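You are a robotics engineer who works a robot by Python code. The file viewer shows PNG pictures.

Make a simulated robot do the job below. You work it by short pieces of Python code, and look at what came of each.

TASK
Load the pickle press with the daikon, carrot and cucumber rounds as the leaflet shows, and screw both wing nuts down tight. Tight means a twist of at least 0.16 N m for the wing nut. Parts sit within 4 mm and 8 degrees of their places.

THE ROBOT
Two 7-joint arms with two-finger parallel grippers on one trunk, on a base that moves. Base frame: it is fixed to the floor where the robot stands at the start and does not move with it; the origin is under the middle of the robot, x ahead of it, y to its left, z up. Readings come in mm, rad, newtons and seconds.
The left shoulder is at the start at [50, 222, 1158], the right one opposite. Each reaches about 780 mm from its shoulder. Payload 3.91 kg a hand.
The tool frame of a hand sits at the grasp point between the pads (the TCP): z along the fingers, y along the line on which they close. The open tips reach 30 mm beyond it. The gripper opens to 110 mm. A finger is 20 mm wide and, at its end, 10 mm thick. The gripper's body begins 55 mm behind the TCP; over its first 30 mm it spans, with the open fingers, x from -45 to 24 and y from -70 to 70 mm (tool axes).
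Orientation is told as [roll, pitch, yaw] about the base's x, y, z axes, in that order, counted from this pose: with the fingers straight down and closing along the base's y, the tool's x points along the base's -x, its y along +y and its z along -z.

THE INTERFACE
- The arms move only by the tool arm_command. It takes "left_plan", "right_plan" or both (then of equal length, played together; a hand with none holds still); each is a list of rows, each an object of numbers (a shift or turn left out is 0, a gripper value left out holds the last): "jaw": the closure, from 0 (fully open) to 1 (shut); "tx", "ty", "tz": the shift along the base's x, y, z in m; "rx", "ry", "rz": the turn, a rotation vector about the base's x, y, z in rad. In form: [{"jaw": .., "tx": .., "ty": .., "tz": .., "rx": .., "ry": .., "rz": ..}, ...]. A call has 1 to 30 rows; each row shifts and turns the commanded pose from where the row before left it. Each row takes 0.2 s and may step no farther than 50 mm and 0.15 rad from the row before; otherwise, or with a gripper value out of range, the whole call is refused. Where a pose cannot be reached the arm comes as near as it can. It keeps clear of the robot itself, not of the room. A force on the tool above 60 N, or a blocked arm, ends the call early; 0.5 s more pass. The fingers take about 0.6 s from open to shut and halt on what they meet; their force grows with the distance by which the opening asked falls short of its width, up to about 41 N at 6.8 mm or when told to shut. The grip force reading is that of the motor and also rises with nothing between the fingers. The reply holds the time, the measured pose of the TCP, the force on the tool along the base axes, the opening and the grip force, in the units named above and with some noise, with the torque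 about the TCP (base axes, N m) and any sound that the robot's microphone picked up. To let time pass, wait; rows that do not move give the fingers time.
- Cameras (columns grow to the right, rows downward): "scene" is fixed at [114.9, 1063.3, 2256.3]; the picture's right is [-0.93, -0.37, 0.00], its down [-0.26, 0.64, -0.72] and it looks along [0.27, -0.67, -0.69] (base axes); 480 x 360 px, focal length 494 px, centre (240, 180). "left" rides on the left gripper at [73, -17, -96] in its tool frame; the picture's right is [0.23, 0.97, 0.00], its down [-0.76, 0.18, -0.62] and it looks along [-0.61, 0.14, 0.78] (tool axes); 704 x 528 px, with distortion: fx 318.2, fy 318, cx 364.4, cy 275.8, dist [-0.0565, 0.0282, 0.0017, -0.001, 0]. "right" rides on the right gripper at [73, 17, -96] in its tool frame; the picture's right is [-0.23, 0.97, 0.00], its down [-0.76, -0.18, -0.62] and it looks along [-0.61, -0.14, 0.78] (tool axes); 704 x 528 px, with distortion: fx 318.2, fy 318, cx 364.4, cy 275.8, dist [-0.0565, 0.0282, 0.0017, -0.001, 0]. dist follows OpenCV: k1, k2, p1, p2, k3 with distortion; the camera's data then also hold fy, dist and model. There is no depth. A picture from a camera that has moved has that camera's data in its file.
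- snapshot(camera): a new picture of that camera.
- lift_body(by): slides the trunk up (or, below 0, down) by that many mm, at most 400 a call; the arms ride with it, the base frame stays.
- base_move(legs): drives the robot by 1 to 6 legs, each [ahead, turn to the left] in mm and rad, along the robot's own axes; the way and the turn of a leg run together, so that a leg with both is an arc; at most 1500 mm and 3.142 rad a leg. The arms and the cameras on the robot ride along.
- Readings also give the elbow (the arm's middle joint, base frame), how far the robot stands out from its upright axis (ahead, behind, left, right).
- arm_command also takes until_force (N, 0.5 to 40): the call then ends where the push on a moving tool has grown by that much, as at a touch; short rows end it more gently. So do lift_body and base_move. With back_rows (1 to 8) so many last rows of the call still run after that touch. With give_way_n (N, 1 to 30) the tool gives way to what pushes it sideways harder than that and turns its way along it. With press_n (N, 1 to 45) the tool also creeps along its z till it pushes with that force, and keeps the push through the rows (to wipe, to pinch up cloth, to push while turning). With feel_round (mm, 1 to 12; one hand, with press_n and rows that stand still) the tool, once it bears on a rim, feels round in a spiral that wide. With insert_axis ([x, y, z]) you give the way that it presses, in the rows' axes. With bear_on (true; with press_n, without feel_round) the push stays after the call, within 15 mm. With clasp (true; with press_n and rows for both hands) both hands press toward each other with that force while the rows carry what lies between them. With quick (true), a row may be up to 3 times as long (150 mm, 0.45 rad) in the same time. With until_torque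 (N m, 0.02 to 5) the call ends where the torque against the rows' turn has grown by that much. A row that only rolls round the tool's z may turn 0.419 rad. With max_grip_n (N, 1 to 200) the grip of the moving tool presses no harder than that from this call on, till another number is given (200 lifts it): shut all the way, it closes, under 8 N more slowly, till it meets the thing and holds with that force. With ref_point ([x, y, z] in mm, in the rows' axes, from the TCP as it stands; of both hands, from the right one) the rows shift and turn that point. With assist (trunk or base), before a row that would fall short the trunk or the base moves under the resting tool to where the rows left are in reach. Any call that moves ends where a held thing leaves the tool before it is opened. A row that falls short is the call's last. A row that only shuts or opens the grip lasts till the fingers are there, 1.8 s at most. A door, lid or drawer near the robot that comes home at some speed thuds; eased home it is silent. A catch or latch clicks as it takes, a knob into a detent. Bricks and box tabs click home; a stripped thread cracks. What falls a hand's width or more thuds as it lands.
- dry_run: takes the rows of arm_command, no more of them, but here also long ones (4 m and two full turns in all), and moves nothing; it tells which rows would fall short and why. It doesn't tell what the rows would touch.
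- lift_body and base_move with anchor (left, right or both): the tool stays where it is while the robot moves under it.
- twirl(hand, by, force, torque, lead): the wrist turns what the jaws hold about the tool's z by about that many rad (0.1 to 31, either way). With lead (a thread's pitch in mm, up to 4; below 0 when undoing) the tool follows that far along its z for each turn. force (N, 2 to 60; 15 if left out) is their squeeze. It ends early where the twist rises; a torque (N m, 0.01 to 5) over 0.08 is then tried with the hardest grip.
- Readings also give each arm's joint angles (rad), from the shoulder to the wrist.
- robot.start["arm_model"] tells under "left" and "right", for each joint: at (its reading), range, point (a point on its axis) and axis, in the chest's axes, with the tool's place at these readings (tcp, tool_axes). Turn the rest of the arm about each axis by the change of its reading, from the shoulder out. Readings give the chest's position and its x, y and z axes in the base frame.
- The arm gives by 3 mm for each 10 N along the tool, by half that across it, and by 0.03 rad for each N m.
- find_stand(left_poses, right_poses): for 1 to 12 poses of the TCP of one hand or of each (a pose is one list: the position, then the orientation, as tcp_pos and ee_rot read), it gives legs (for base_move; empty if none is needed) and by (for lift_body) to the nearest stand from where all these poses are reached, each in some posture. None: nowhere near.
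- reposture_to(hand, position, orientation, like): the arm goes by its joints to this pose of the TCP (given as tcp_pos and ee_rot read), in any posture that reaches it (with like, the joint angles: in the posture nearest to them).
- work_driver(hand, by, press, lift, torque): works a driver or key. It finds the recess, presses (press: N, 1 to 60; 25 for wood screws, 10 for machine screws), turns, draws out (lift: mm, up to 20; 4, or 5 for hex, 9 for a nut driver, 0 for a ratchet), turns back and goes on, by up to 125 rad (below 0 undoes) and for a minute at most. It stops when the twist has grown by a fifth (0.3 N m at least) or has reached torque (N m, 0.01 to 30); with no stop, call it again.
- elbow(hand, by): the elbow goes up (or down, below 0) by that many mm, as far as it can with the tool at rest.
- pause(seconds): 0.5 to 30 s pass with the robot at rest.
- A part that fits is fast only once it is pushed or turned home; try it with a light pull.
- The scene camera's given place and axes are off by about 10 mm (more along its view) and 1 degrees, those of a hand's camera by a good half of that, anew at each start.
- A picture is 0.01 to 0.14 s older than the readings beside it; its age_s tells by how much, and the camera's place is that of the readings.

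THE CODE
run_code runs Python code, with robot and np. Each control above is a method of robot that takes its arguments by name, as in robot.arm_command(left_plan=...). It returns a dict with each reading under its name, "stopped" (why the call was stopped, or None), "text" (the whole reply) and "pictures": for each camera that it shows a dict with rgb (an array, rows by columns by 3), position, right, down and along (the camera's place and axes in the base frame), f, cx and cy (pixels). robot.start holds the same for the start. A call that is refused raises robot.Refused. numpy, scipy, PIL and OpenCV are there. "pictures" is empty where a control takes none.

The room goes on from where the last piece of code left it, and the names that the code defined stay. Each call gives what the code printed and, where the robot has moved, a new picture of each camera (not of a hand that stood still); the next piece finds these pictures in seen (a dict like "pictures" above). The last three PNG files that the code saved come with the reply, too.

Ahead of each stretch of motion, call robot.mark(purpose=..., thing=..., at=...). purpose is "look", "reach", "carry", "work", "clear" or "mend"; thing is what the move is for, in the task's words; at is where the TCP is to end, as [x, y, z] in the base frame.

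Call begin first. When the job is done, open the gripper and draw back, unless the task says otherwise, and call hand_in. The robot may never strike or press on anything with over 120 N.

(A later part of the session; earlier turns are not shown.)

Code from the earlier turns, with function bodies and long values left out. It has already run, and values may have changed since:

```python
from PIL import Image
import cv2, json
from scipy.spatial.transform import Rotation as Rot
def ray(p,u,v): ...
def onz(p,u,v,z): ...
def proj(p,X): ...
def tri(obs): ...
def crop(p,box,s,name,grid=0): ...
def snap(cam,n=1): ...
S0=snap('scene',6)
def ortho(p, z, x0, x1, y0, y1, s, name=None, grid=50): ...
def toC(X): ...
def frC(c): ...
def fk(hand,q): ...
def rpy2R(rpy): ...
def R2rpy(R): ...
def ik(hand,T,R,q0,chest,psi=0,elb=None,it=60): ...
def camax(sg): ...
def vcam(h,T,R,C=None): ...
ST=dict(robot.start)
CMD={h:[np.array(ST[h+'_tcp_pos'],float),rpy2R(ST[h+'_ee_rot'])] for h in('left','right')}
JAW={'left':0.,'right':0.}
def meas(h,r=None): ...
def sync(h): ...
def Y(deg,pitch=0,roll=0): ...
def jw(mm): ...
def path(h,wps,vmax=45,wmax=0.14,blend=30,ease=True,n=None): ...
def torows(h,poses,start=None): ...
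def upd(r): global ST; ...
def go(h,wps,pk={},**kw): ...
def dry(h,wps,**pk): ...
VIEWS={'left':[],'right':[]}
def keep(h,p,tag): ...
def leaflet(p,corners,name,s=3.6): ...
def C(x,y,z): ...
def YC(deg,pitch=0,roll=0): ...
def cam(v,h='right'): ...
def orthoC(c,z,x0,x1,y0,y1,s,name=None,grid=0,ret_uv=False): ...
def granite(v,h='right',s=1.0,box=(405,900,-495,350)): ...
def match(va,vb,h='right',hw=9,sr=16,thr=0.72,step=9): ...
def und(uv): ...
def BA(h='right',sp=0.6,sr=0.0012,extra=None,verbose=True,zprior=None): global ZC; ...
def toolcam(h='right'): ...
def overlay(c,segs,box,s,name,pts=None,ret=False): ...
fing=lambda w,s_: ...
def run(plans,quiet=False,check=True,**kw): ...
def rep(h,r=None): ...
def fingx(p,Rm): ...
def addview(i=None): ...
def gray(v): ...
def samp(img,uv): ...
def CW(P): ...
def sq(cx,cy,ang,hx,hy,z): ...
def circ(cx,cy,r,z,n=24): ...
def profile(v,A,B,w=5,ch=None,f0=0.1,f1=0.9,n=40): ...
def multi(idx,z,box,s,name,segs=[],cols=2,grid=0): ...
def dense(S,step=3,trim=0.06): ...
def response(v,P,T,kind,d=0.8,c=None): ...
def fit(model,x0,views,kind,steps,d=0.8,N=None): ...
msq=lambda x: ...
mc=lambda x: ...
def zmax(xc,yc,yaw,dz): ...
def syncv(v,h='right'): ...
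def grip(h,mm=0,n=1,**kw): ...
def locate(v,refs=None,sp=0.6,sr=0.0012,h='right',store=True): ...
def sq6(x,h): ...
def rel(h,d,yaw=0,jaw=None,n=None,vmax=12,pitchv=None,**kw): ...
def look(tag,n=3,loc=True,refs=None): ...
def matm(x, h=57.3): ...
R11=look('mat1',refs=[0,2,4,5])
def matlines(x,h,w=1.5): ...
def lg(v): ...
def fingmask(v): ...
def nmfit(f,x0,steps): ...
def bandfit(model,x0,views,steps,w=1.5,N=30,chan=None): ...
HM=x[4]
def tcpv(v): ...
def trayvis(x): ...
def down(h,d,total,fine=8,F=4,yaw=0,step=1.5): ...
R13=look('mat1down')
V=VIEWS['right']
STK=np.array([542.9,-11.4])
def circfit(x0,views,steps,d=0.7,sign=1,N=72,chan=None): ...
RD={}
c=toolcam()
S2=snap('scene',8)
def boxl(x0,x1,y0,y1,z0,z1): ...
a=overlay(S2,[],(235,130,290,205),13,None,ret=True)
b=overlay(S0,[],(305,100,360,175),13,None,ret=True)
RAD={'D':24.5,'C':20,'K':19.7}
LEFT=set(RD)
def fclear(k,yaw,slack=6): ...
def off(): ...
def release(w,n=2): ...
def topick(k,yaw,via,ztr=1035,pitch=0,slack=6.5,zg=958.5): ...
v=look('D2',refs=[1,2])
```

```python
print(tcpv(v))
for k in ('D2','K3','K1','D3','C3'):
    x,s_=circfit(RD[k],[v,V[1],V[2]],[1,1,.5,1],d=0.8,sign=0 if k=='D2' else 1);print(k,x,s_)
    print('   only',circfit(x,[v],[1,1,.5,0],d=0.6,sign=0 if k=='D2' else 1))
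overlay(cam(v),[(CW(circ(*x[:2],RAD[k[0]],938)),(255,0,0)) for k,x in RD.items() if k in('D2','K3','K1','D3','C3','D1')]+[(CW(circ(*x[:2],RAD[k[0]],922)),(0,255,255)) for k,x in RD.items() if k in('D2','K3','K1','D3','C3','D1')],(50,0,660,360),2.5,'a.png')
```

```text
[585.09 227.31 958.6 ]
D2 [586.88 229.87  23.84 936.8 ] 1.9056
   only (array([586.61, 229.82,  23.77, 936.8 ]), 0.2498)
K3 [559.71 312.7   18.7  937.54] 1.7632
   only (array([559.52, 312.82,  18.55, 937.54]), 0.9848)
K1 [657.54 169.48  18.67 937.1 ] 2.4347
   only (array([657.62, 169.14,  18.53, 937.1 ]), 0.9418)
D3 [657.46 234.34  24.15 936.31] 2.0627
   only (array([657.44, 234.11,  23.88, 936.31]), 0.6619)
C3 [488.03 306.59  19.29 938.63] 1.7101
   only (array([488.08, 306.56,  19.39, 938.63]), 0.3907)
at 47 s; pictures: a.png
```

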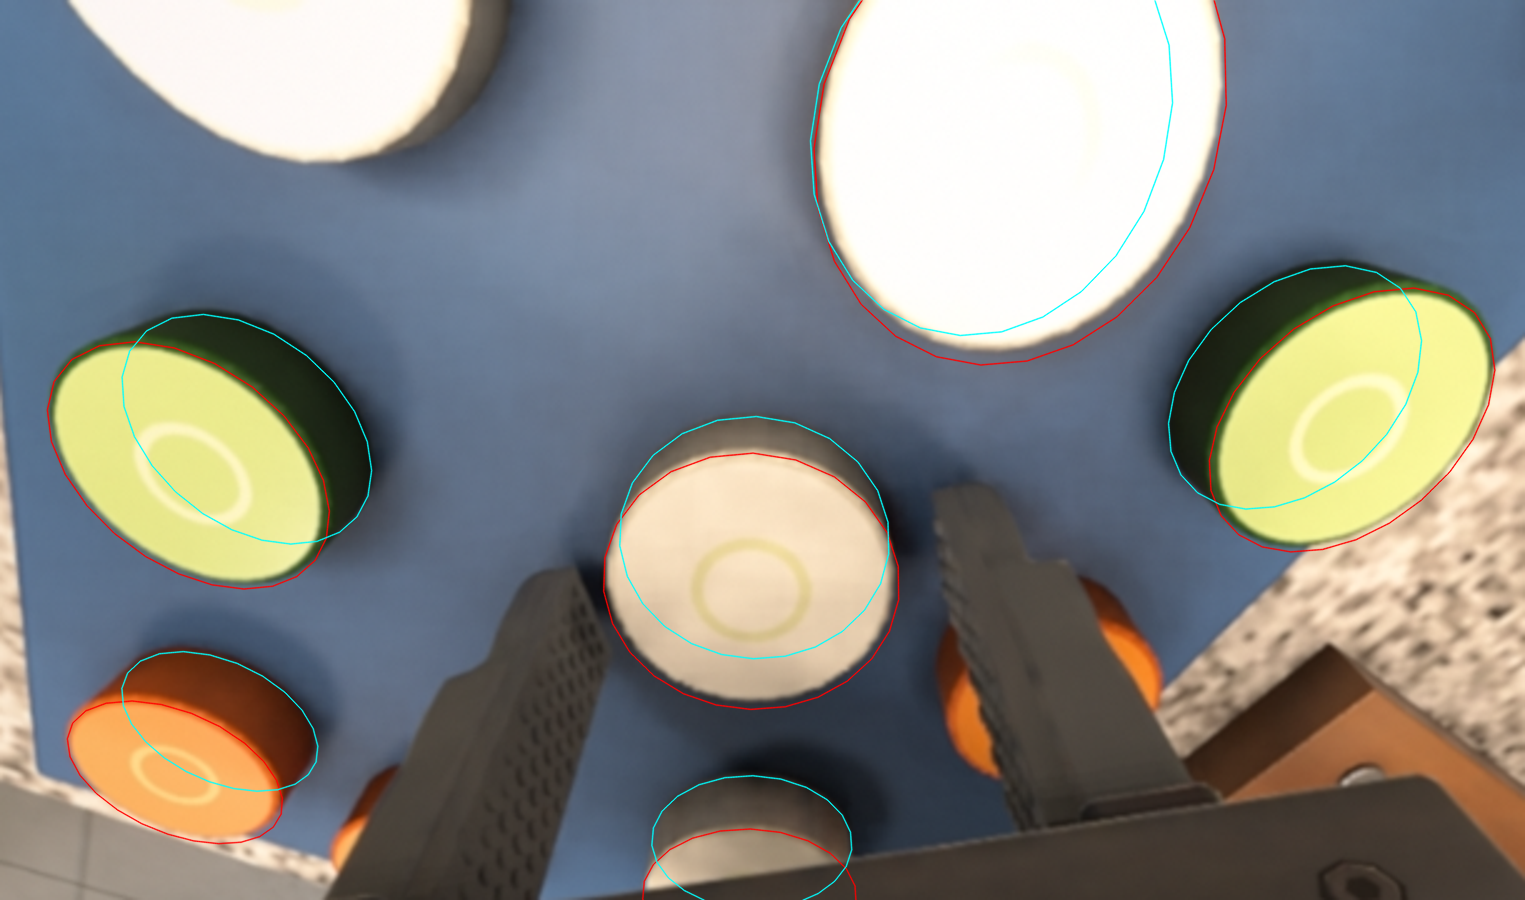

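```python
RAD={'D':24.0,'C':19.8,'K':19.5};TOP={'D':936.6,'C':938.3,'K':937.4};ZB=922.
RD['D2'][:2]=[586.7,229.8];RD['D3'][:2]=[657.4,234.2];RD['K1'][:2]=[657.6,169.3];RD['K3'][:2]=[559.6,312.7]
for k in RD: RD[k][3]=TOP[k[0]]
NAME={'D':'daikon round','C':'carrot round','K':'cucumber round'}
def closeon(k,d):
    p,R=CMD['right'];w=2*RAD[k[0]]
    r=run({'right':[(p+C(*d),R,jw(w+6)),(p+C(*d),R,1.0)]},max_grip_n=12,check=False,quiet=True)
    if r['right_finger_force']<6: r=grip('right',0,quiet=True)
    rep('right'); return r
def toplace(k,q,yaw,via,floor,ztr=1035,pitch=0,hov=14,R=None):
    tgt=STK+28.1*np.array(q);o=off_;p=toC(CMD['right'][0]);R=YC(yaw,pitch)
    g=np.array([tgt[0],tgt[1],floor])+HOLD
    R0_=CMD['right'][1];rv=Rot.from_matrix(R@R0_.T).as_rotvec()
    pts=[p[:2]]+[np.array(v) for v in via]+[g[:2]];cl=np.cumsum([np.linalg.norm(b-a) for a,b in zip(pts[:-1],pts[1:])])
    wps=[(C(p[0],p[1],min(ztr,1010)),)]+[(C(*v,ztr),Rot.from_rotvec(rv*cl[i]/cl[-1]).as_matrix()@R0_) for i,v in enumerate(via)]+[(C(g[0],g[1],ztr),R),(C(g[0],g[1],g[2]+hov),)]
    robot.mark(purpose="carry",thing=NAME[k[0]],at=C(*g).tolist())
    return go('right',wps,pk=dict(blend=22,vmax=42))
r=closeon('D2',(1.5,2.4,-1))
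print(ST['right_grip_width'],ST['right_finger_force'])
```

```text
right: t=48.1 tcpC=[587.5, 231.3, 957.4] cmdC=[587.5, 231.8, 957.5] rotC=[-0.2, 0.3, -135.3] FC=[-0.3, -0.4, 0.4] TC=[0.0, 0.0, 0.0] w=46.3 gf=8.8 q=[1.6, 0.27, -1.86, 1.38, -1.48, 1.3, 0.7] elbC=[543.0, -44.0, 1218.0] chestz=1216.8 stop=None
46.3 8.8
at 48 s; pictures: scene, right
```

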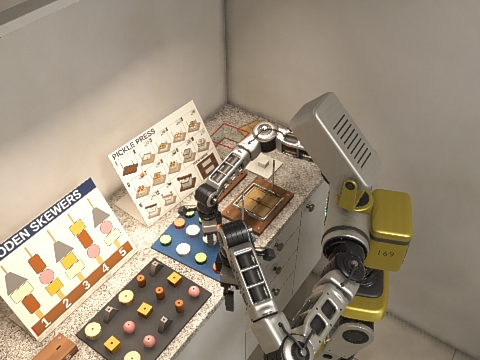

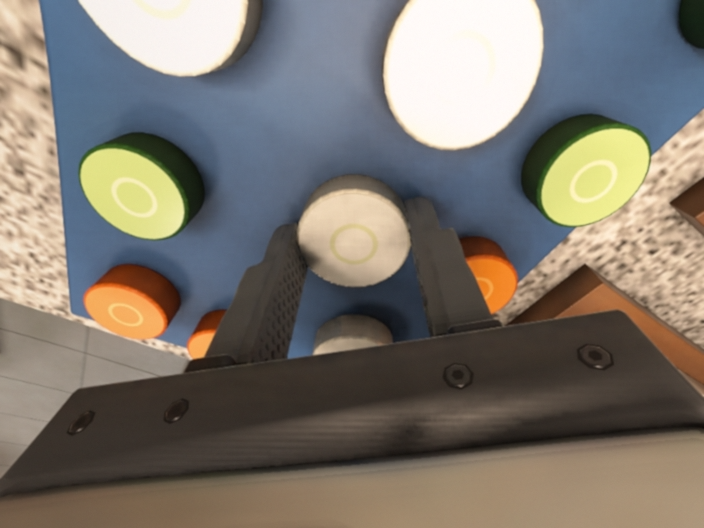

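```python
def inhand(k,v,zoff):
    """centre of the held round's top in C, given its top lies zoff below the TCP"""
    t=tcpv(v);best=None
    ring=lambda vv: vv.setdefault('_r',cv2.GaussianBlur(vv['rgb'].astype(np.float32),(0,0),0.6))
    c=cam(v);N=60;a=np.linspace(0,2*np.pi,N,endpoint=False);U=np.c_[np.cos(a),np.sin(a),0*a];g=gray(v)
    def f(x):
        o=np.array([x[0],x[1],t[2]-zoff]);s=[samp(g,proj(c,CW(o+U*(x[2]+d)))) for d in(-1.6,0,1.6)]
        e=(s[0]+s[2])/2-s[1];return np.linalg.norm(e.mean(0))-0.5*np.linalg.norm(e.std(0))
    x0=t[:2]+HOLDXY
    cand=[(f([x0[0]+dx,x0[1]+dy,rr]),dx,dy,rr) for dx in np.arange(-4,4.1,1) for dy in np.arange(-4,4.1,1) for rr in ((8.7,) if k[0]=='D' else (7.0,))]
    _,dx,dy,rr=max(cand)
    x,s_=nmfit(f,[x0[0]+dx,x0[1]+dy,rr],[.5,.5,.3]);return np.array([x[0],x[1],t[2]-zoff]),x[2],s_
HOLDXY=np.zeros(2);off_=0
v=look('D2grip',refs=[1,2]);zg=tcpv(v)[2];zoff=zg-TOP['D'];print(zg,inhand('D2',v,zoff),tcpv(v))
HOLD=np.array([0,0,zg-ZB]);FL=933.2
r=toplace('D2',(-1,-1),-135,[(612,62)],FL)
v=look('D2over')
xr,rr,s_=inhand('D2',v,zoff);print('round',xr,rr,s_,'tcp',tcpv(v))
xm,s_=bandfit(lambda x:matm(x,HM),[*STK,0,936.7],[v],[1,1,.5,0]);print('mat',xm,s_)
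overlay(cam(v),[(S,(0,255,0)) for S in matlines(xm,HM)]+[(CW(circ(*xr[:2],r_,xr[2])),(255,0,0)) for r_ in(rr,24)],(120,0,600,345),3,'a.png')
```

```text
located 37 dT C [-0.78 -0.83  0.11] dR [0.01 0.03 0.06] res 0.23
957.5139132056296 (array([585.21, 229.72, 936.6 ]), np.float64(9.060658052398525), 26.7963) [586.73 230.44 957.51]
right: t=51.0 tcpC=[513.5, -40.5, 981.4] cmdC=[514.8, -39.5, 982.7] rotC=[-0.1, 0.3, -135.3] FC=[-1.4, 0.8, -1.2] TC=[-0.0, 0.01, -0.02] w=46.3 gf=9.1 q=[1.78, 1.27, -1.98, 2.31, -1.67, 1.37, 0.65] elbC=[454.0, -316.0, 1228.0] chestz=1216.3 stop=None
located 92 dT C [-0.04  0.1   1.08] dR [0.06 0.02 0.04] res 0.22
round [512.   -41.13 961.56] 9.059055968905257 28.1179 tcp [513.48 -40.4  982.48]
mat [542.56 -11.82   0.03 936.7 ] 0.276
at 51 s; pictures: scene, right, a.png
```

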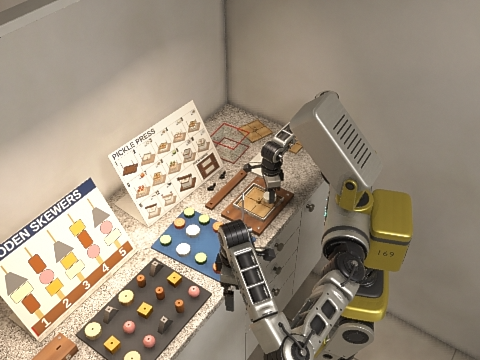

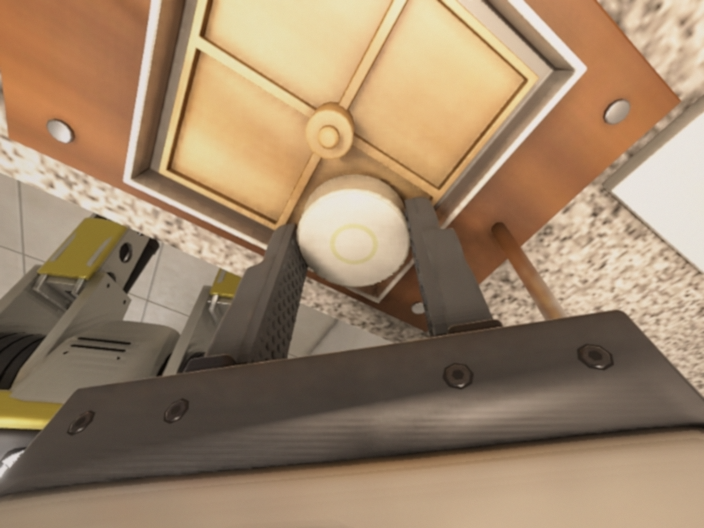

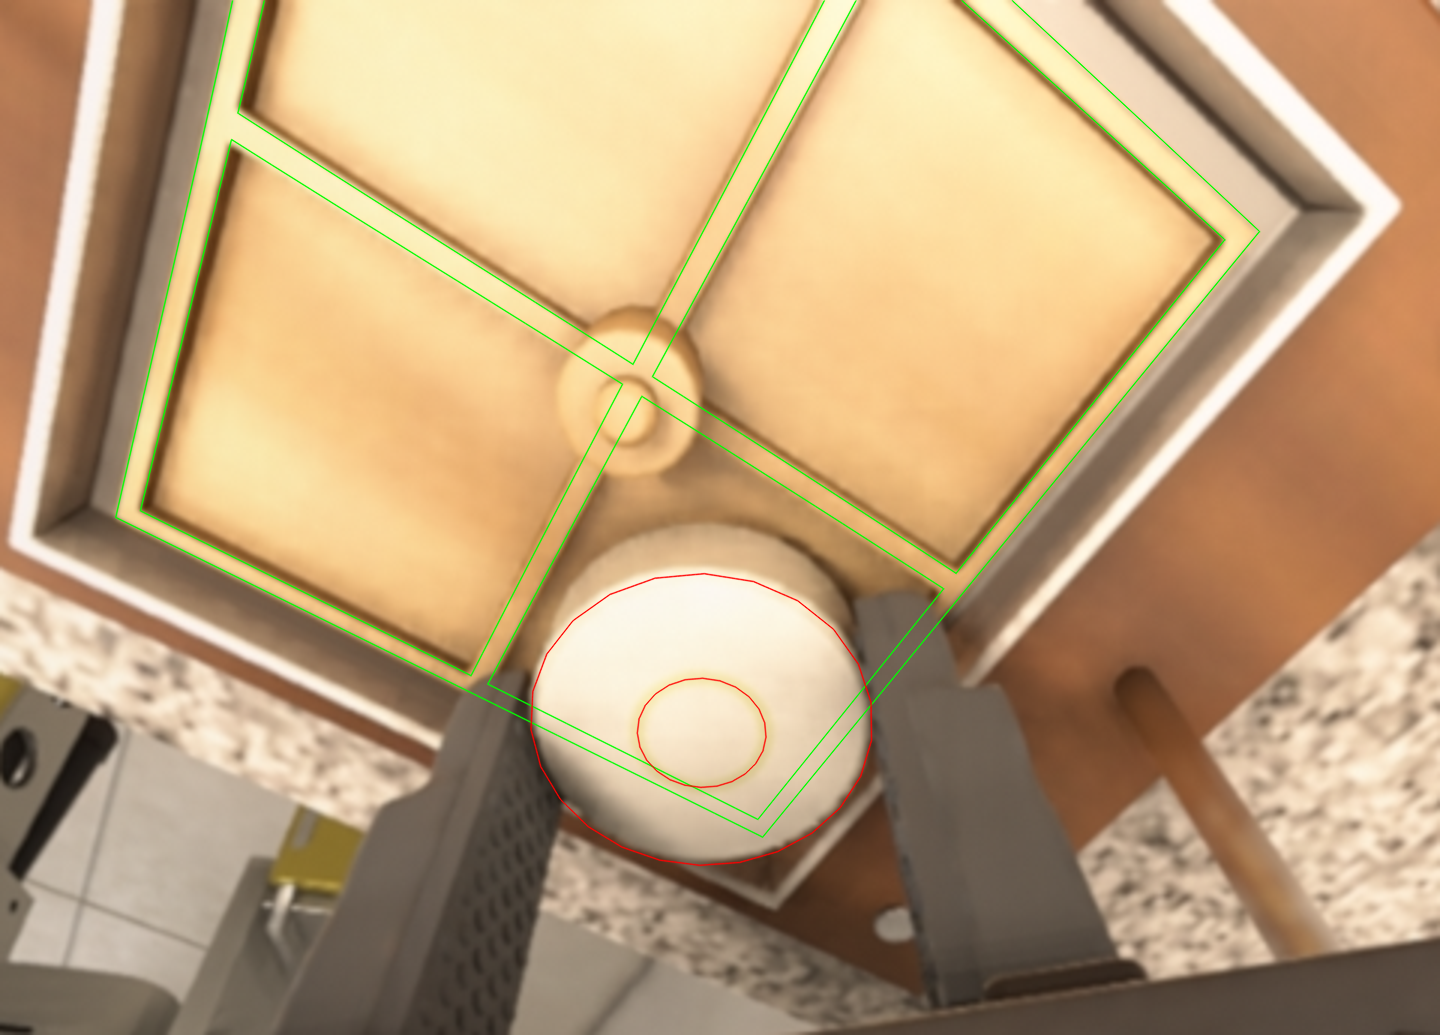

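```python
def edgefit(k,v,c0,zt):
    c=cam(v);N=90;a=np.linspace(0,2*np.pi,N,endpoint=False);U=np.c_[np.cos(a),np.sin(a),0*a];g=gray(v)
    def f(x):
        o=np.array([x[0],x[1],zt]);e=samp(g,proj(c,CW(o+U*(x[2]-.5))))-samp(g,proj(c,CW(o+U*(x[2]+.5))))
        return np.tanh(np.maximum(e.mean(1),0)/25).mean()
    r0={'D':23.7,'C':19.3,'K':18.6}[k[0]]
    _,dx,dy=max((f([c0[0]+dx,c0[1]+dy,r0]),dx,dy) for dx in np.arange(-5,5.1,.7) for dy in np.arange(-5,5.1,.7))
    return nmfit(f,[c0[0]+dx,c0[1]+dy,r0],[.4,.4,.3])
xe,s_=edgefit('D2',v,xr,xr[2]);print(xe,s_)
tgt=xm[:2]+28.1*np.array([-1,-1]);d=tgt-xe[:2];print(d)
r=down('right',d,17,fine=7,F=3)
v=look('D2down');t=tcpv(v);print(t,edgefit('D2',v,t,t[2]-zoff),'bottom',t[2]-HOLD[2])
```

```text
[512.9  -40.48  23.57] 0.8972
[1.56 0.56]
right: t=52.6 tcpC=[515.3, -40.1, 969.5] cmdC=[515.3, -40.1, 969.5] rotC=[-0.2, 0.3, -135.3] FC=[0.4, -0.3, 1.2] TC=[0.02, -0.01, 0.0] w=46.3 gf=9.7 q=[1.74, 1.26, -1.99, 2.29, -1.7, 1.34, 0.65] elbC=[455.0, -315.0, 1225.0] chestz=1216.3 stop=stopped in row 5 (right hand): the force on the tool changed by as much as was asked; the commanded pose now lies on the row's line, as far along as the tool got
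   ["stopped in row 5 (right hand): the force on the tool changed by as much as was asked; the commanded pose now lies on the row's line, as far along as the tool got"]
located 66 dT C [0.72 0.05 0.86] dR [-0.01  0.02 -0.05] res 0.33
[516.   -40.05 970.36] (array([515.4 , -40.18,  23.52]), 0.9349) bottom 934.8491666037912
at 53 s; pictures: scene, right
```

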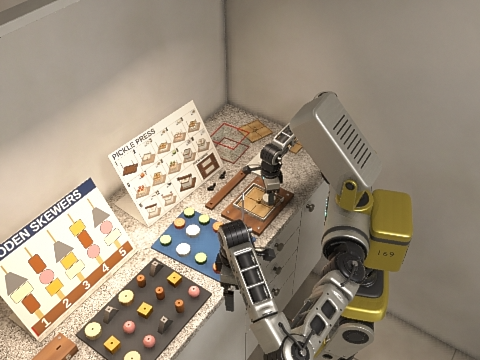

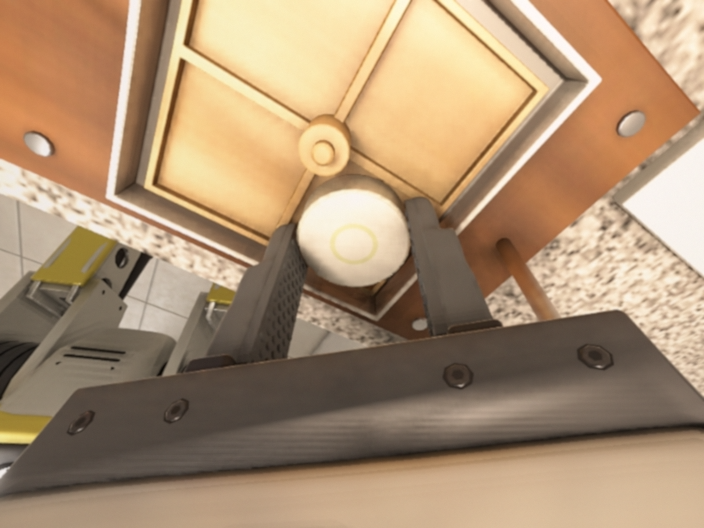

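```python
def fetch(k,yaw,via,ztr=1035,pitch=0):
    global HOLD,zoff
    r=topick(k,yaw,via,ztr=ztr,pitch=pitch,zg=957.8)
    assert not r['bad']
    v=look(k,refs=[1,2]);t=tcpv(v)
    xe,s_=edgefit(k,v,RD[k],TOP[k[0]]);print('round',xe,s_,'was',RD[k][:2],'tcp',t)
    assert s_>0.5 and np.linalg.norm(xe[:2]-RD[k][:2])<4.5
    ax=toC(v['Rt'][:,2]);tip=t+25*ax
    d=np.array([xe[0],xe[1],932.3+(10*abs(np.sin(np.radians(pitch))))*0.6])-tip
    r=closeon(k,d if np.linalg.norm(d)>1.0 else d*0)
    assert abs(r['right_grip_width']-2*RAD[k[0]]+1)<3.5 and r['right_finger_force']>5
    v=look(k+'grip',refs=[1,2]);t=tcpv(v);zoff=t[2]-TOP[k[0]]
    xe,s_=edgefit(k,v,xe,TOP[k[0]]);HOLD=np.array([t[0]-xe[0],t[1]-xe[1],t[2]-ZB]);print('hold',HOLD,s_)
    LEFT.discard(k)
def bring(k,q,yaw,via,ztr=1035,pitch=0,pyaw=None):
    global HOLD
    if pyaw is not None: HOLD=Rot.from_rotvec([0,0,np.radians(yaw-pyaw)]).as_matrix()@HOLD
    r=toplace(k,q,yaw,via,FL,ztr=ztr,pitch=pitch); assert not r['bad']
    v=look(k+'over');t=tcpv(v)
    xe,s_=edgefit(k,v,t[:2]-HOLD[:2],t[2]-zoff)
    xm,s2=bandfit(lambda x:matm(x,HM),[*STK,MA,RIB],[v],[1,1,.5,0])
    a=np.radians(xm[2]);tgt=xm[:2]+np.array([[np.cos(a),-np.sin(a)],[np.sin(a),np.cos(a)]])@(28.1*np.array(q));d=tgt-xe[:2]
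    print('round',xe,s_,'mat',xm,s2,'d',d,'gap',t[2]-HOLD[2]-FL)
    overlay(cam(v),[(S,(0,255,0)) for S in matlines(xm,HM)]+[(CW(circ(*xe,t[2]-zoff)),(255,0,0))],(100,0,620,345),1.6,'a.png')
    return d,t[2]-HOLD[2]-FL,(s_>0.5 and s2>0.06 and np.linalg.norm(d)<5 and np.linalg.norm(xm[:2]-STK)<2)
def seat(k,q,d,gap):
    r=down('right',d,gap+3,fine=7,F=3)
    v=look(k+'down');t=tcpv(v);xe,s_=edgefit(k,v,t[:2]-HOLD[:2],t[2]-zoff)
    print('placed',xe[:2]-STK,'bottom-floor',(t[2]-HOLD[2]-FL).round(1));syncv(v);return t[2]-HOLD[2]-FL
def letgo(k):
    robot.mark(purpose="clear",thing=NAME[k[0]],at=(CMD['right'][0]+[0,0,60]).tolist())
    release(2*RAD[k[0]]+5.5)
FL=934.0;RIB=936.7;MA=0.;STK=np.array([542.7,-11.7]);LEFT.discard('D2');syncv(v)
letgo('D2')
fetch('D3',-135,[(612,62)])
d,gap,ok=bring('D3',(1,1),-135,[(622,85)])
if ok: seat('D3',(1,1),d,gap)
```

```text
right: t=56.4 tcpC=[657.9, 235.6, 956.7] cmdC=[657.4, 234.2, 957.8] rotC=[0.1, -0.1, -134.7] FC=[0.1, -0.9, 0.6] TC=[0.01, 0.01, -0.01] w=60.9 gf=0.1 q=[1.56, 0.18, -1.83, 1.0, -1.44, 1.35, 0.41] elbC=[536.0, -19.0, 1208.0] chestz=1216.7 stop=None
located 23 dT C [-0.47 -0.95  0.97] dR [-0.06 -0.01 -0.02] res 0.26
round [657.19 234.43  23.71] 0.9878 was [657.4 234.2] tcp [657.42 234.6  957.67]
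right: t=57.8 tcpC=[658.0, 235.5, 956.7] cmdC=[657.4, 234.2, 957.8] rotC=[0.1, -0.1, -134.7] FC=[-0.2, -0.7, 0.1] TC=[0.01, -0.03, 0.0] w=45.6 gf=9.3 q=[1.56, 0.18, -1.83, 1.0, -1.44, 1.35, 0.41] elbC=[536.0, -19.0, 1208.0] chestz=1216.7 stop=None
located 29 dT C [-0.49 -0.92  0.98] dR [-0.06 -0.   -0.01] res 0.28
hold [ 0.32  0.17 35.68] 0.8928
right: t=60.3 tcpC=[570.0, 18.0, 983.8] cmdC=[571.1, 16.6, 983.7] rotC=[0.1, -0.5, -134.8] FC=[0.3, 0.2, -0.1] TC=[0.0, -0.01, -0.02] w=45.6 gf=9.1 q=[1.72, 1.0, -1.92, 2.02, -1.59, 1.35, 0.61] elbC=[505.0, -254.0, 1241.0] chestz=1219.3 stop=None
located 143 dT C [ 0.65 -0.28 -0.15] dR [ 0.1  -0.    0.03] res 0.19
round [570.35  17.78  23.54] 0.8291 mat [542.58 -11.52  -0.2  936.7 ] 0.2059 d [ 0.44 -1.3 ] gap 13.967056389494928
right: t=62.1 tcpC=[571.6, 16.6, 969.9] cmdC=[571.6, 16.6, 969.9] rotC=[0.1, -0.5, -134.8] FC=[-0.2, -0.8, 1.5] TC=[0.0, -0.01, 0.02] w=45.6 gf=9.2 q=[1.7, 1.0, -1.93, 2.01, -1.62, 1.32, 0.61] elbC=[506.0, -254.0, 1234.0] chestz=1219.2 stop=stopped in row 6 (right hand): the force on the tool changed by as much as was asked; the commanded pose now lies on the row's line, as far along as the tool got
   ["stopped in row 6 (right hand): the force on the tool changed by as much as was asked; the commanded pose now lies on the row's line, as far along as the tool got"]
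located 122 dT C [-0.44 -0.36  0.8 ] dR [0.06 0.03 0.01] res 0.16
placed [28.19 27.76] bottom-floor 1.0
at 62 s; pictures: scene, right, a.png
```

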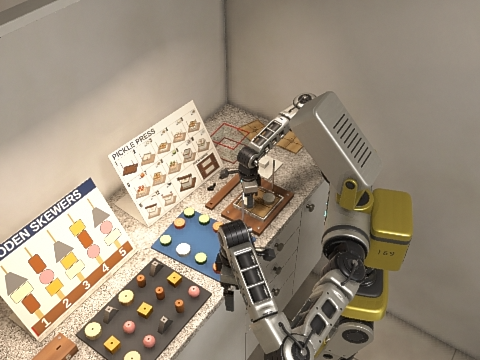

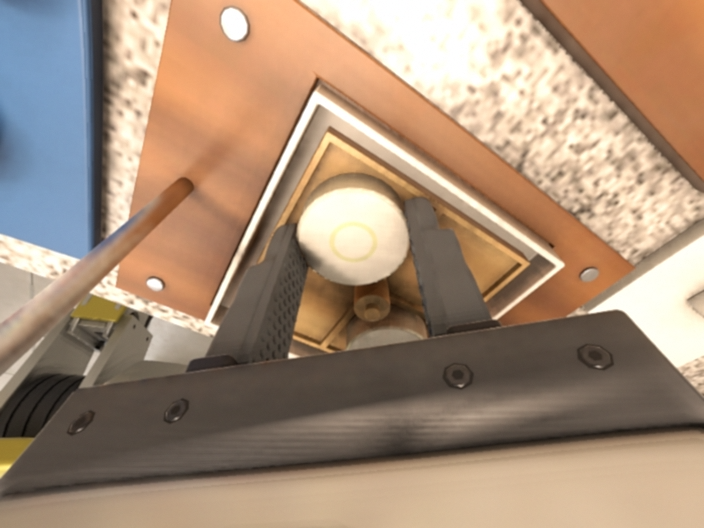

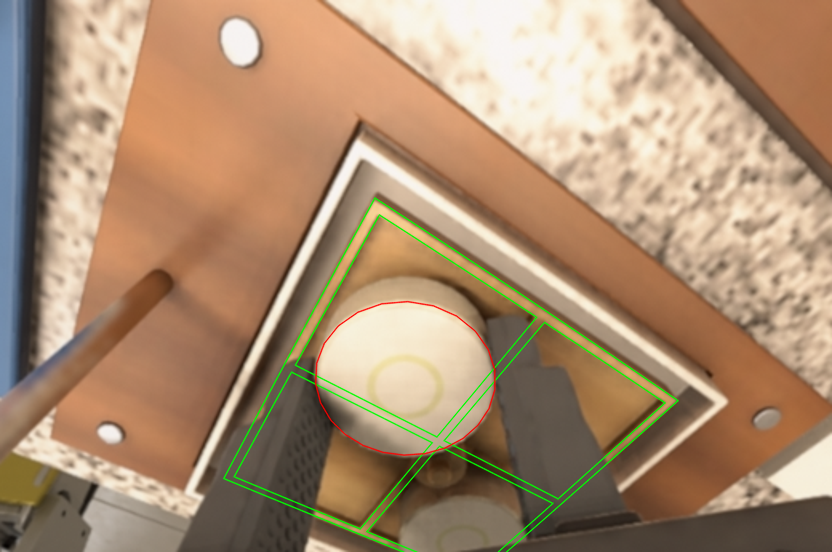

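```python
RAD['D']=23.7;FL=934.6
letgo('D3')
fetch('D4',-45,[(622,85)])
d,gap,ok=bring('D4',(1,-1),-45,[(618,75)])
if ok: seat('D4',(1,-1),d,gap)
```

```text
right: t=66.2 tcpC=[630.3, 318.0, 957.4] cmdC=[630.4, 317.2, 957.8] rotC=[0.2, -0.2, -45.2] FC=[-0.6, 1.0, -0.8] TC=[-0.04, 0.03, 0.02] w=60.7 gf=0.0 q=[1.48, -0.13, -1.74, 0.64, -1.5, 1.41, -1.2] elbC=[497.0, 63.0, 1188.0] chestz=1219.3 stop=None
no granite
round [631.34 319.41  23.74] 0.9756 was [630.4  317.19] tcp [630.33 318.04 957.4 ]
right: t=67.7 tcpC=[631.6, 318.8, 956.3] cmdC=[631.3, 318.5, 957.7] rotC=[0.1, -0.1, -45.0] FC=[0.5, 0.4, -0.9] TC=[-0.02, 0.01, 0.01] w=46.3 gf=8.4 q=[1.48, -0.14, -1.74, 0.61, -1.5, 1.41, -1.21] elbC=[493.0, 69.0, 1191.0] chestz=1219.3 stop=None
no granite
hold [ 0.5 -0.1 34.3] 0.9146
right: t=70.7 tcpC=[570.2, -38.7, 981.9] cmdC=[571.3, -39.9, 982.9] rotC=[0.1, 0.0, -45.0] FC=[-0.4, 0.4, 0.2] TC=[0.04, 0.01, 0.0] w=46.3 gf=8.7 q=[1.59, 1.22, -1.76, 2.09, -1.65, 1.42, -1.09] elbC=[469.0, -307.0, 1219.0] chestz=1219.3 stop=None
located 221 dT C [ 0.51 -0.09  0.55] dR [-0.03 -0.   -0.03] res 0.21
round [570.65 -38.1   23.46] 0.6795 mat [542.67 -11.55  -0.02 936.7 ] 0.1765 d [ 0.11 -1.56] gap 13.552418091357026
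right: t=72.6 tcpC=[571.3, -41.3, 968.7] cmdC=[571.3, -41.3, 968.7] rotC=[0.1, -0.1, -45.0] FC=[0.2, 0.3, 0.4] TC=[-0.03, 0.02, -0.02] w=46.3 gf=8.5 q=[1.56, 1.22, -1.77, 2.08, -1.68, 1.39, -1.09] elbC=[467.0, -303.0, 1215.0] chestz=1219.2 stop=stopped in row 7 (right hand): the force on the tool changed by as much as was asked; the commanded pose now lies on the row's line, as far along as the tool got
   ["stopped in row 7 (right hand): the force on the tool changed by as much as was asked; the commanded pose now lies on the row's line, as far along as the tool got"]
located 178 dT C [-0.45  0.4   1.44] dR [ 0.01  0.02 -0.03] res 0.2
placed [ 28.16 -28.81] bottom-floor 1.2
at 73 s; pictures: scene, right, a.png
```

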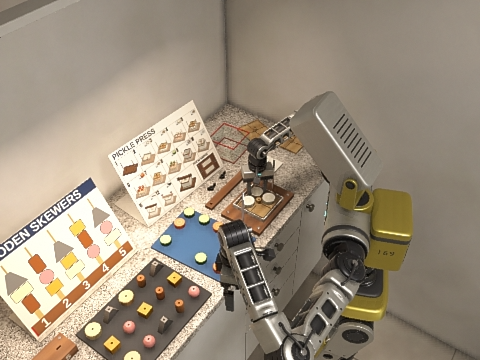

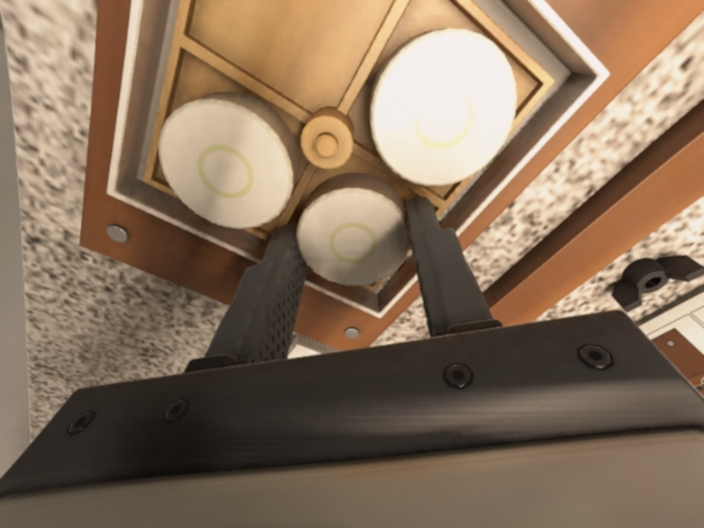

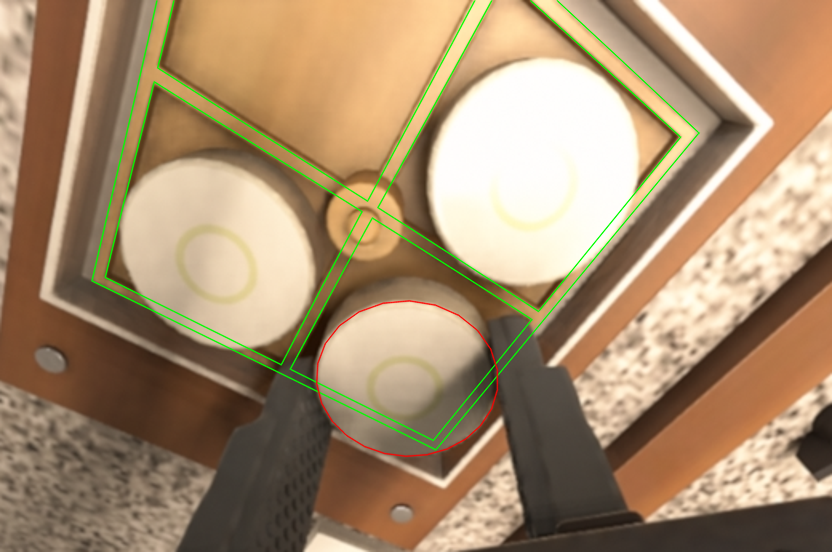

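```python
letgo('D4')
fetch('D1',-45,[(470,72)])
d,gap,ok=bring('D1',(-1,1),-45,[(478,85)])
if ok: seat('D1',(-1,1),d,gap)
```

```text
right: t=76.0 tcpC=[514.7, 187.3, 955.3] cmdC=[515.5, 188.5, 957.8] rotC=[0.1, -0.1, -45.1] FC=[0.3, -0.3, 0.0] TC=[0.02, -0.04, 0.01] w=65.0 gf=0.0 q=[1.53, 0.44, -1.74, 1.79, -1.65, 1.39, -0.6] elbC=[546.0, -92.0, 1195.0] chestz=1212.0 stop=None
located 149 dT C [ 0.72 -0.04  0.75] dR [-0.02  0.03  0.01] res 0.18
round [515.53 188.62  23.85] 0.9757 was [515.45 188.5 ] tcp [515.46 187.25 956.05]
right: t=77.6 tcpC=[516.2, 189.7, 956.9] cmdC=[515.5, 189.9, 959.1] rotC=[0.1, -0.1, -45.1] FC=[0.4, 0.6, -0.4] TC=[0.04, 0.01, 0.02] w=45.9 gf=11.5 q=[1.54, 0.44, -1.74, 1.79, -1.64, 1.4, -0.6] elbC=[550.0, -94.0, 1199.0] chestz=1212.0 stop=None
located 155 dT C [-0.47 -0.84  1.06] dR [-0.    0.05  0.01] res 0.16
hold [ 0.18  0.36 35.96] 0.9086
right: t=79.8 tcpC=[516.9, 16.7, 982.9] cmdC=[514.8, 16.8, 984.6] rotC=[-0.1, 0.2, -45.2] FC=[0.7, -0.5, 0.0] TC=[0.0, -0.01, 0.0] w=45.8 gf=11.4 q=[1.56, 1.06, -1.72, 2.23, -1.68, 1.44, -0.79] elbC=[496.0, -269.0, 1211.0] chestz=1215.9 stop=None
located 253 dT C [-0.59  0.08 -0.  ] dR [ 0.   -0.05  0.14] res 0.22
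round [516.    16.53  23.51] 0.8049 mat [542.74 -11.26   0.28 936.7 ] 0.1775 d [-1.5   0.17] gap 12.335385177557555
right: t=81.8 tcpC=[514.4, 16.5, 969.9] cmdC=[514.4, 16.5, 969.9] rotC=[0.1, 0.1, -45.2] FC=[-1.0, 0.1, 0.1] TC=[-0.01, -0.03, -0.02] w=45.8 gf=11.2 q=[1.52, 1.06, -1.74, 2.23, -1.71, 1.42, -0.78] elbC=[495.0, -270.0, 1204.0] chestz=1215.9 stop=stopped in row 7 (right hand): the force on the tool changed by as much as was asked; the commanded pose now lies on the row's line, as far along as the tool got
   ["stopped in row 7 (right hand): the force on the tool changed by as much as was asked; the commanded pose now lies on the row's line, as far along as the tool got"]
located 216 dT C [-0.12 -0.03  0.78] dR [-0.01  0.01  0.11] res 0.19
placed [-28.8   27.93] bottom-floor 0.1
at 82 s; pictures: scene, right, a.png
```

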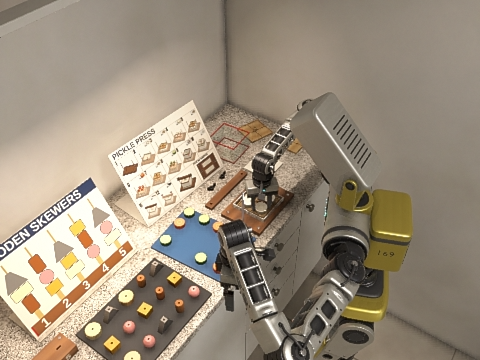

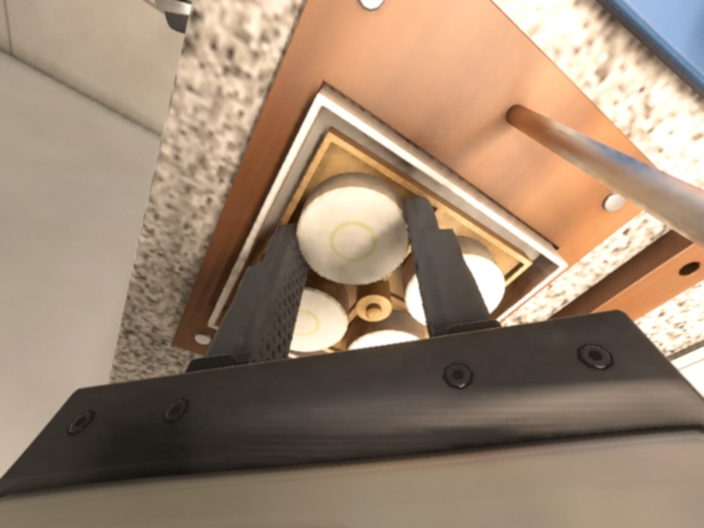

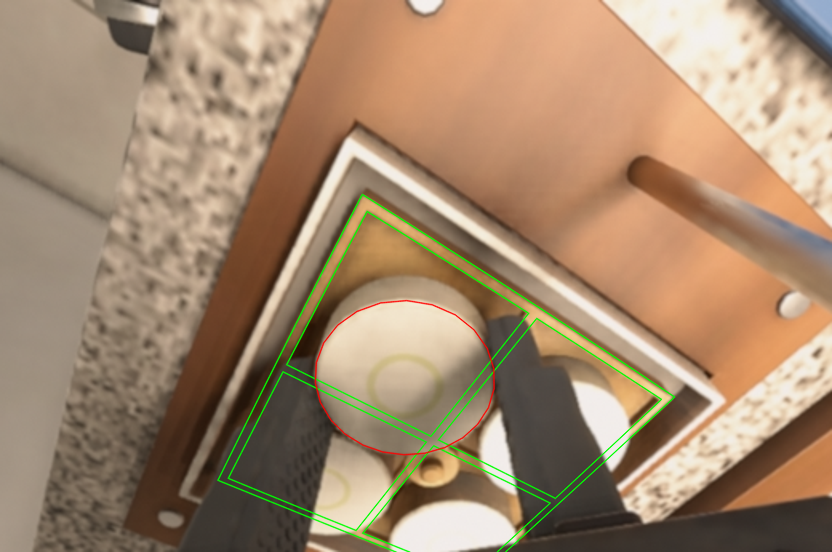

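```python
V=VIEWS['right']
M2,s_=bandfit(lambda x:matm(x,HM),[634,-407.5,-1,919.6],[V[2],V[4],R11],[1,1,.5,0]);print(M2,s_)
M3,s_=bandfit(lambda x:matm(x,HM),[803,-380,-19.3,919.6],[V[2],V[4],V[5]],[1,1,.5,0]);print(M3,s_)
letgo('D1')
robot.mark(purpose="reach",thing="second mat",at=C(M2[0],M2[1],952).tolist())
p=toC(CMD['right'][0])
r=go('right',[(C(p[0],p[1],1035),),(C(620,-75,1038),YC(-65),jw(42)),(C(M2[0],M2[1]+10,1010),YC(-105),jw(32)),(C(M2[0],M2[1],962),)],pk=dict(blend=28))
v=look('mat2',refs=[0,2,4,5,10]);t=tcpv(v)
x,s_=bandfit(lambda x:matm(x,HM),M2,[v],[1,1,.5,1]);print(x,s_,'TCP',t)
```

```text
[ 633.28 -407.61   -1.46  919.6 ] 0.3278
[ 803.21 -379.96  -19.22  919.6 ] 0.274
right: t=85.8 tcpC=[633.1, -408.9, 962.2] cmdC=[633.3, -407.6, 962.0] rotC=[0.0, 0.2, -104.9] FC=[-0.5, -0.0, -0.7] TC=[-0.01, 0.02, -0.01] w=31.5 gf=0.1 q=[1.41, 1.68, -1.65, 1.26, -1.48, 1.35, -1.35] elbC=[353.0, -382.0, 1212.0] chestz=1212.9 stop=None
located 149 dT C [ 0.18  1.54 -0.22] dR [0.05 0.02 0.07] res 0.16
[ 633.45 -407.72   -1.42  919.4 ] 0.3211 TCP [ 633.28 -407.4   961.98]
at 86 s; pictures: scene, right
```

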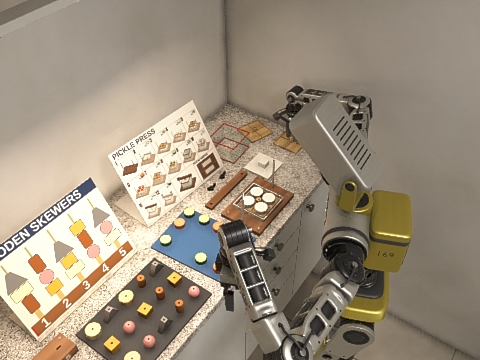

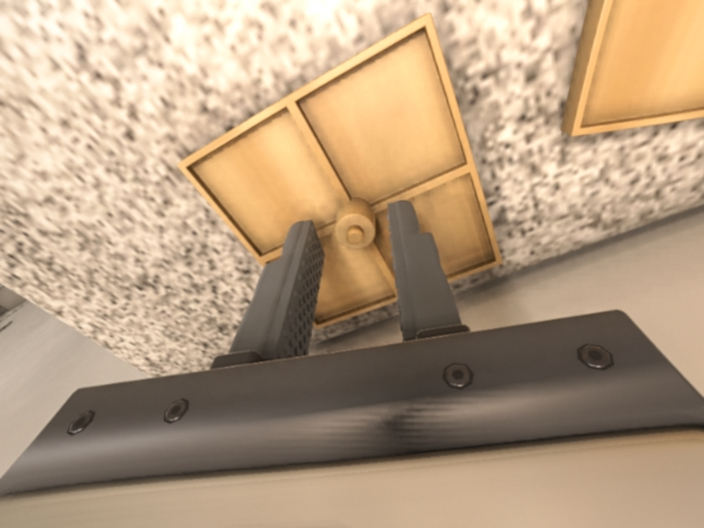

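```python
STK=np.array([542.7,-11.5])
p,R=CMD['right']
r=run({'right':[(p+C(0.1,-0.3,-6),R,jw(28)),(p+C(0.1,-0.3,-10.2),R,jw(25)),(p+C(0.1,-0.3,-10.2),R,jw(25))]},quiet=True)
r=grip('right',0,max_grip_n=30)
assert 14<r['right_grip_width']<20
robot.mark(purpose="carry",thing="second mat",at=C(*STK,991).tolist())
p0=toC(CMD['right'][0])
r=go('right',[(C(p0[0],p0[1],1005),),(C(642,-200,1038),),(C(642,-14,1038),),(C(*STK,1035),YC(-103.6)),(C(*STK,1004),)],pk=dict(blend=26,vmax=42))
v=look('mat2over');t=tcpv(v)
def traycheck(v):
    return bandfit(trayvis,[543.0,-11.1,-.15,943.3],[v],[1,1,.5,0],w=1.2)
xm,s_=bandfit(lambda x:matm(x,HM),[t[0],t[1],0,t[2]-32.5,0,0],[v],[1,1,.5,1,.5,.5]);print('mat',xm,s_,'rel',xm[[0,1,3]]-t)
print('tray',traycheck(v))
```

```text
right: t=87.9 tcpC=[633.1, -407.8, 953.3] cmdC=[633.4, -407.9, 951.8] rotC=[-0.1, 0.1, -104.8] FC=[-0.8, -0.1, 0.3] TC=[0.01, 0.08, 0.04] w=16.7 gf=24.6 q=[1.39, 1.67, -1.66, 1.26, -1.47, 1.32, -1.35] elbC=[355.0, -380.0, 1210.0] chestz=1212.8 stop=None
right: t=91.6 tcpC=[544.5, -11.0, 1003.6] cmdC=[542.7, -11.5, 1004.0] rotC=[0.0, -0.2, -103.6] FC=[-0.3, 0.2, -1.4] TC=[0.02, -0.04, 0.02] w=16.7 gf=24.1 q=[1.44, 1.16, -1.5, 2.17, -1.64, 1.57, 0.07] elbC=[476.0, -292.0, 1196.0] chestz=1213.4 stop=None
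located 266 dT C [ 0.41 -0.62  0.45] dR [ 0.08 -0.01  0.08] res 0.24
mat [544.42 -13.24  -0.11 971.06  -0.66   0.46] 0.2878 rel [ -0.47  -1.67 -32.99]
tray (array([543.19, -11.1 ,  -0.29, 943.3 ]), 0.472)
at 92 s; pictures: scene, right
```

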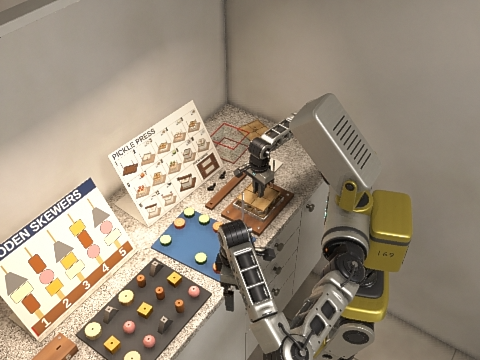

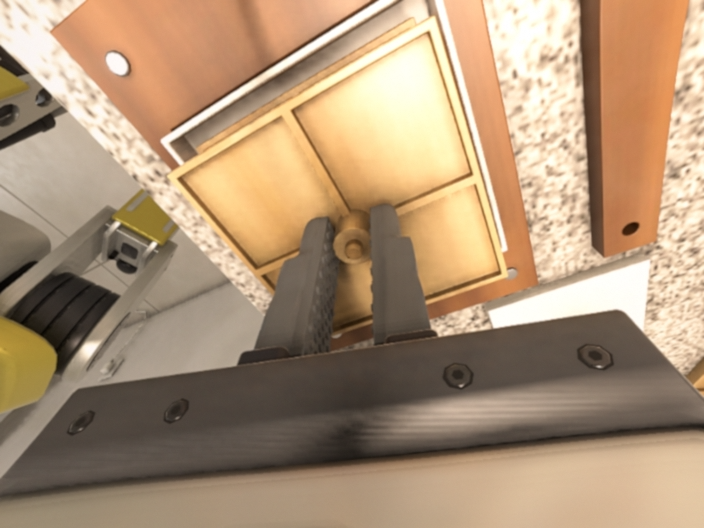

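```python
r=down('right',(-1.6,1.7),16,fine=10,F=4)
v=look('mat2down');t=tcpv(v)
xm,s_=bandfit(lambda x:matm(x,HM),[t[0]-.5,t[1]-1.6,0,t[2]-33,0,0],[v],[1,1,.5,1,.5,.5]);print('mat',xm,s_,'rel',xm[[0,1,3]]-t)
```

```text
right: t=93.6 tcpC=[542.5, -9.3, 993.4] cmdC=[542.5, -9.3, 993.4] rotC=[0.2, -0.1, -103.3] FC=[1.3, 0.0, 0.1] TC=[0.05, 0.02, 0.03] w=16.7 gf=25.0 q=[1.42, 1.15, -1.51, 2.18, -1.67, 1.54, 0.09] elbC=[478.0, -290.0, 1191.0] chestz=1213.3 stop=stopped in row 7 (right hand): the force on the tool changed by as much as was asked; the commanded pose now lies on the row's line, as far along as the tool got
   ["stopped in row 7 (right hand): the force on the tool changed by as much as was asked; the commanded pose now lies on the row's line, as far along as the tool got"]
located 236 dT C [-0.68  0.08  0.31] dR [ 0.05  0.01 -0.06] res 0.19
mat [541.79 -10.78   0.13 960.86  -0.12  -0.52] 0.3278 rel [  0.02  -1.58 -32.85]
at 94 s; pictures: scene, right
```

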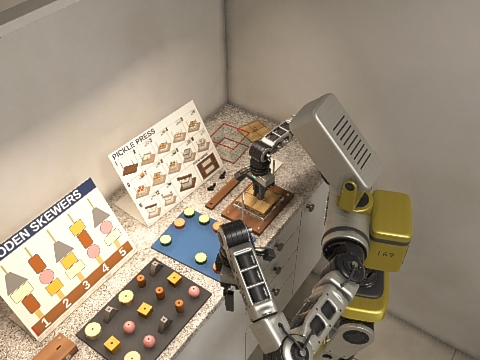

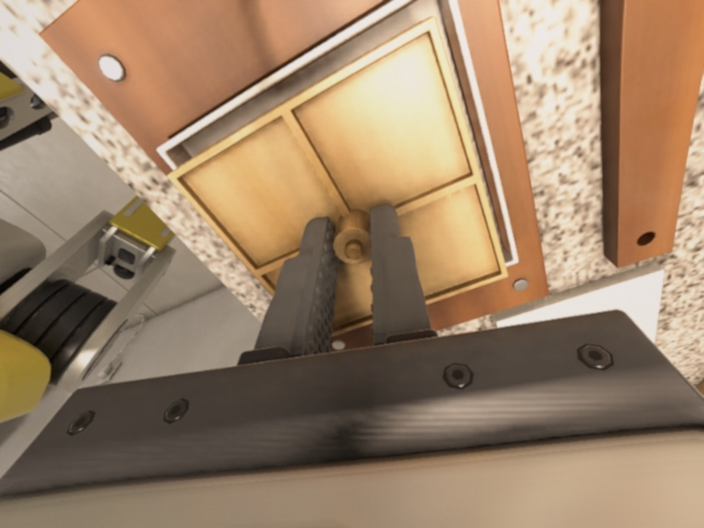

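```python
VT={w['tag']:w for w in VIEWS['right']}
vs=[VT[k] for k in('D2over','D2down','D4over','D4down','D3down','D1down')]
ims=[]
for w in vs:
    c=cam(w);u,y_=proj(c,CW([*STK,948]))[0].round().astype(int)
    ims.append(overlay(c,[(CW(circ(*STK,9,950)),(0,160,0)),(CW(circ(*STK,3.5,954)),(255,0,0))],(u-36,y_-36,u+36,y_+36),7,None,ret=True))
Image.fromarray(np.vstack([np.hstack(ims[:3]),np.hstack(ims[3:])])).save('a.png')
print('post',circfit([*STK,8.8,950],vs,[.5,.5,.3,1],d=0.4))
print('peg',circfit([*STK,3.3,954],vs,[.5,.5,.3,1],d=0.4))
for q,ws in (((-1,-1),['D4over','D4down','D2down','D1down']),((1,1),['D4over','D4down','D3down','D1down'])):
    print(circfit([*(STK+28.1*np.array(q)),23.6,949.5],[VT[k] for k in ws],[.5,.5,.3,1],d=0.5))
print(bandfit(lambda x:matm(x,HM),[*STK,0,936.7],vs,[1,1,.5,1]))
```

```text
post (array([542.47, -11.79,   8.86, 949.72]), 4.199)
peg (array([542.54, -11.69,   3.32, 952.69]), 2.8671)
(array([516.24, -39.31,  23.51, 950.24]), 3.0074)
(array([570.78,  16.19,  23.67, 949.56]), 3.1326)
(array([542.68, -11.68,  -0.02, 936.57]), 1.2058)
at 94 s; pictures: a.png
```

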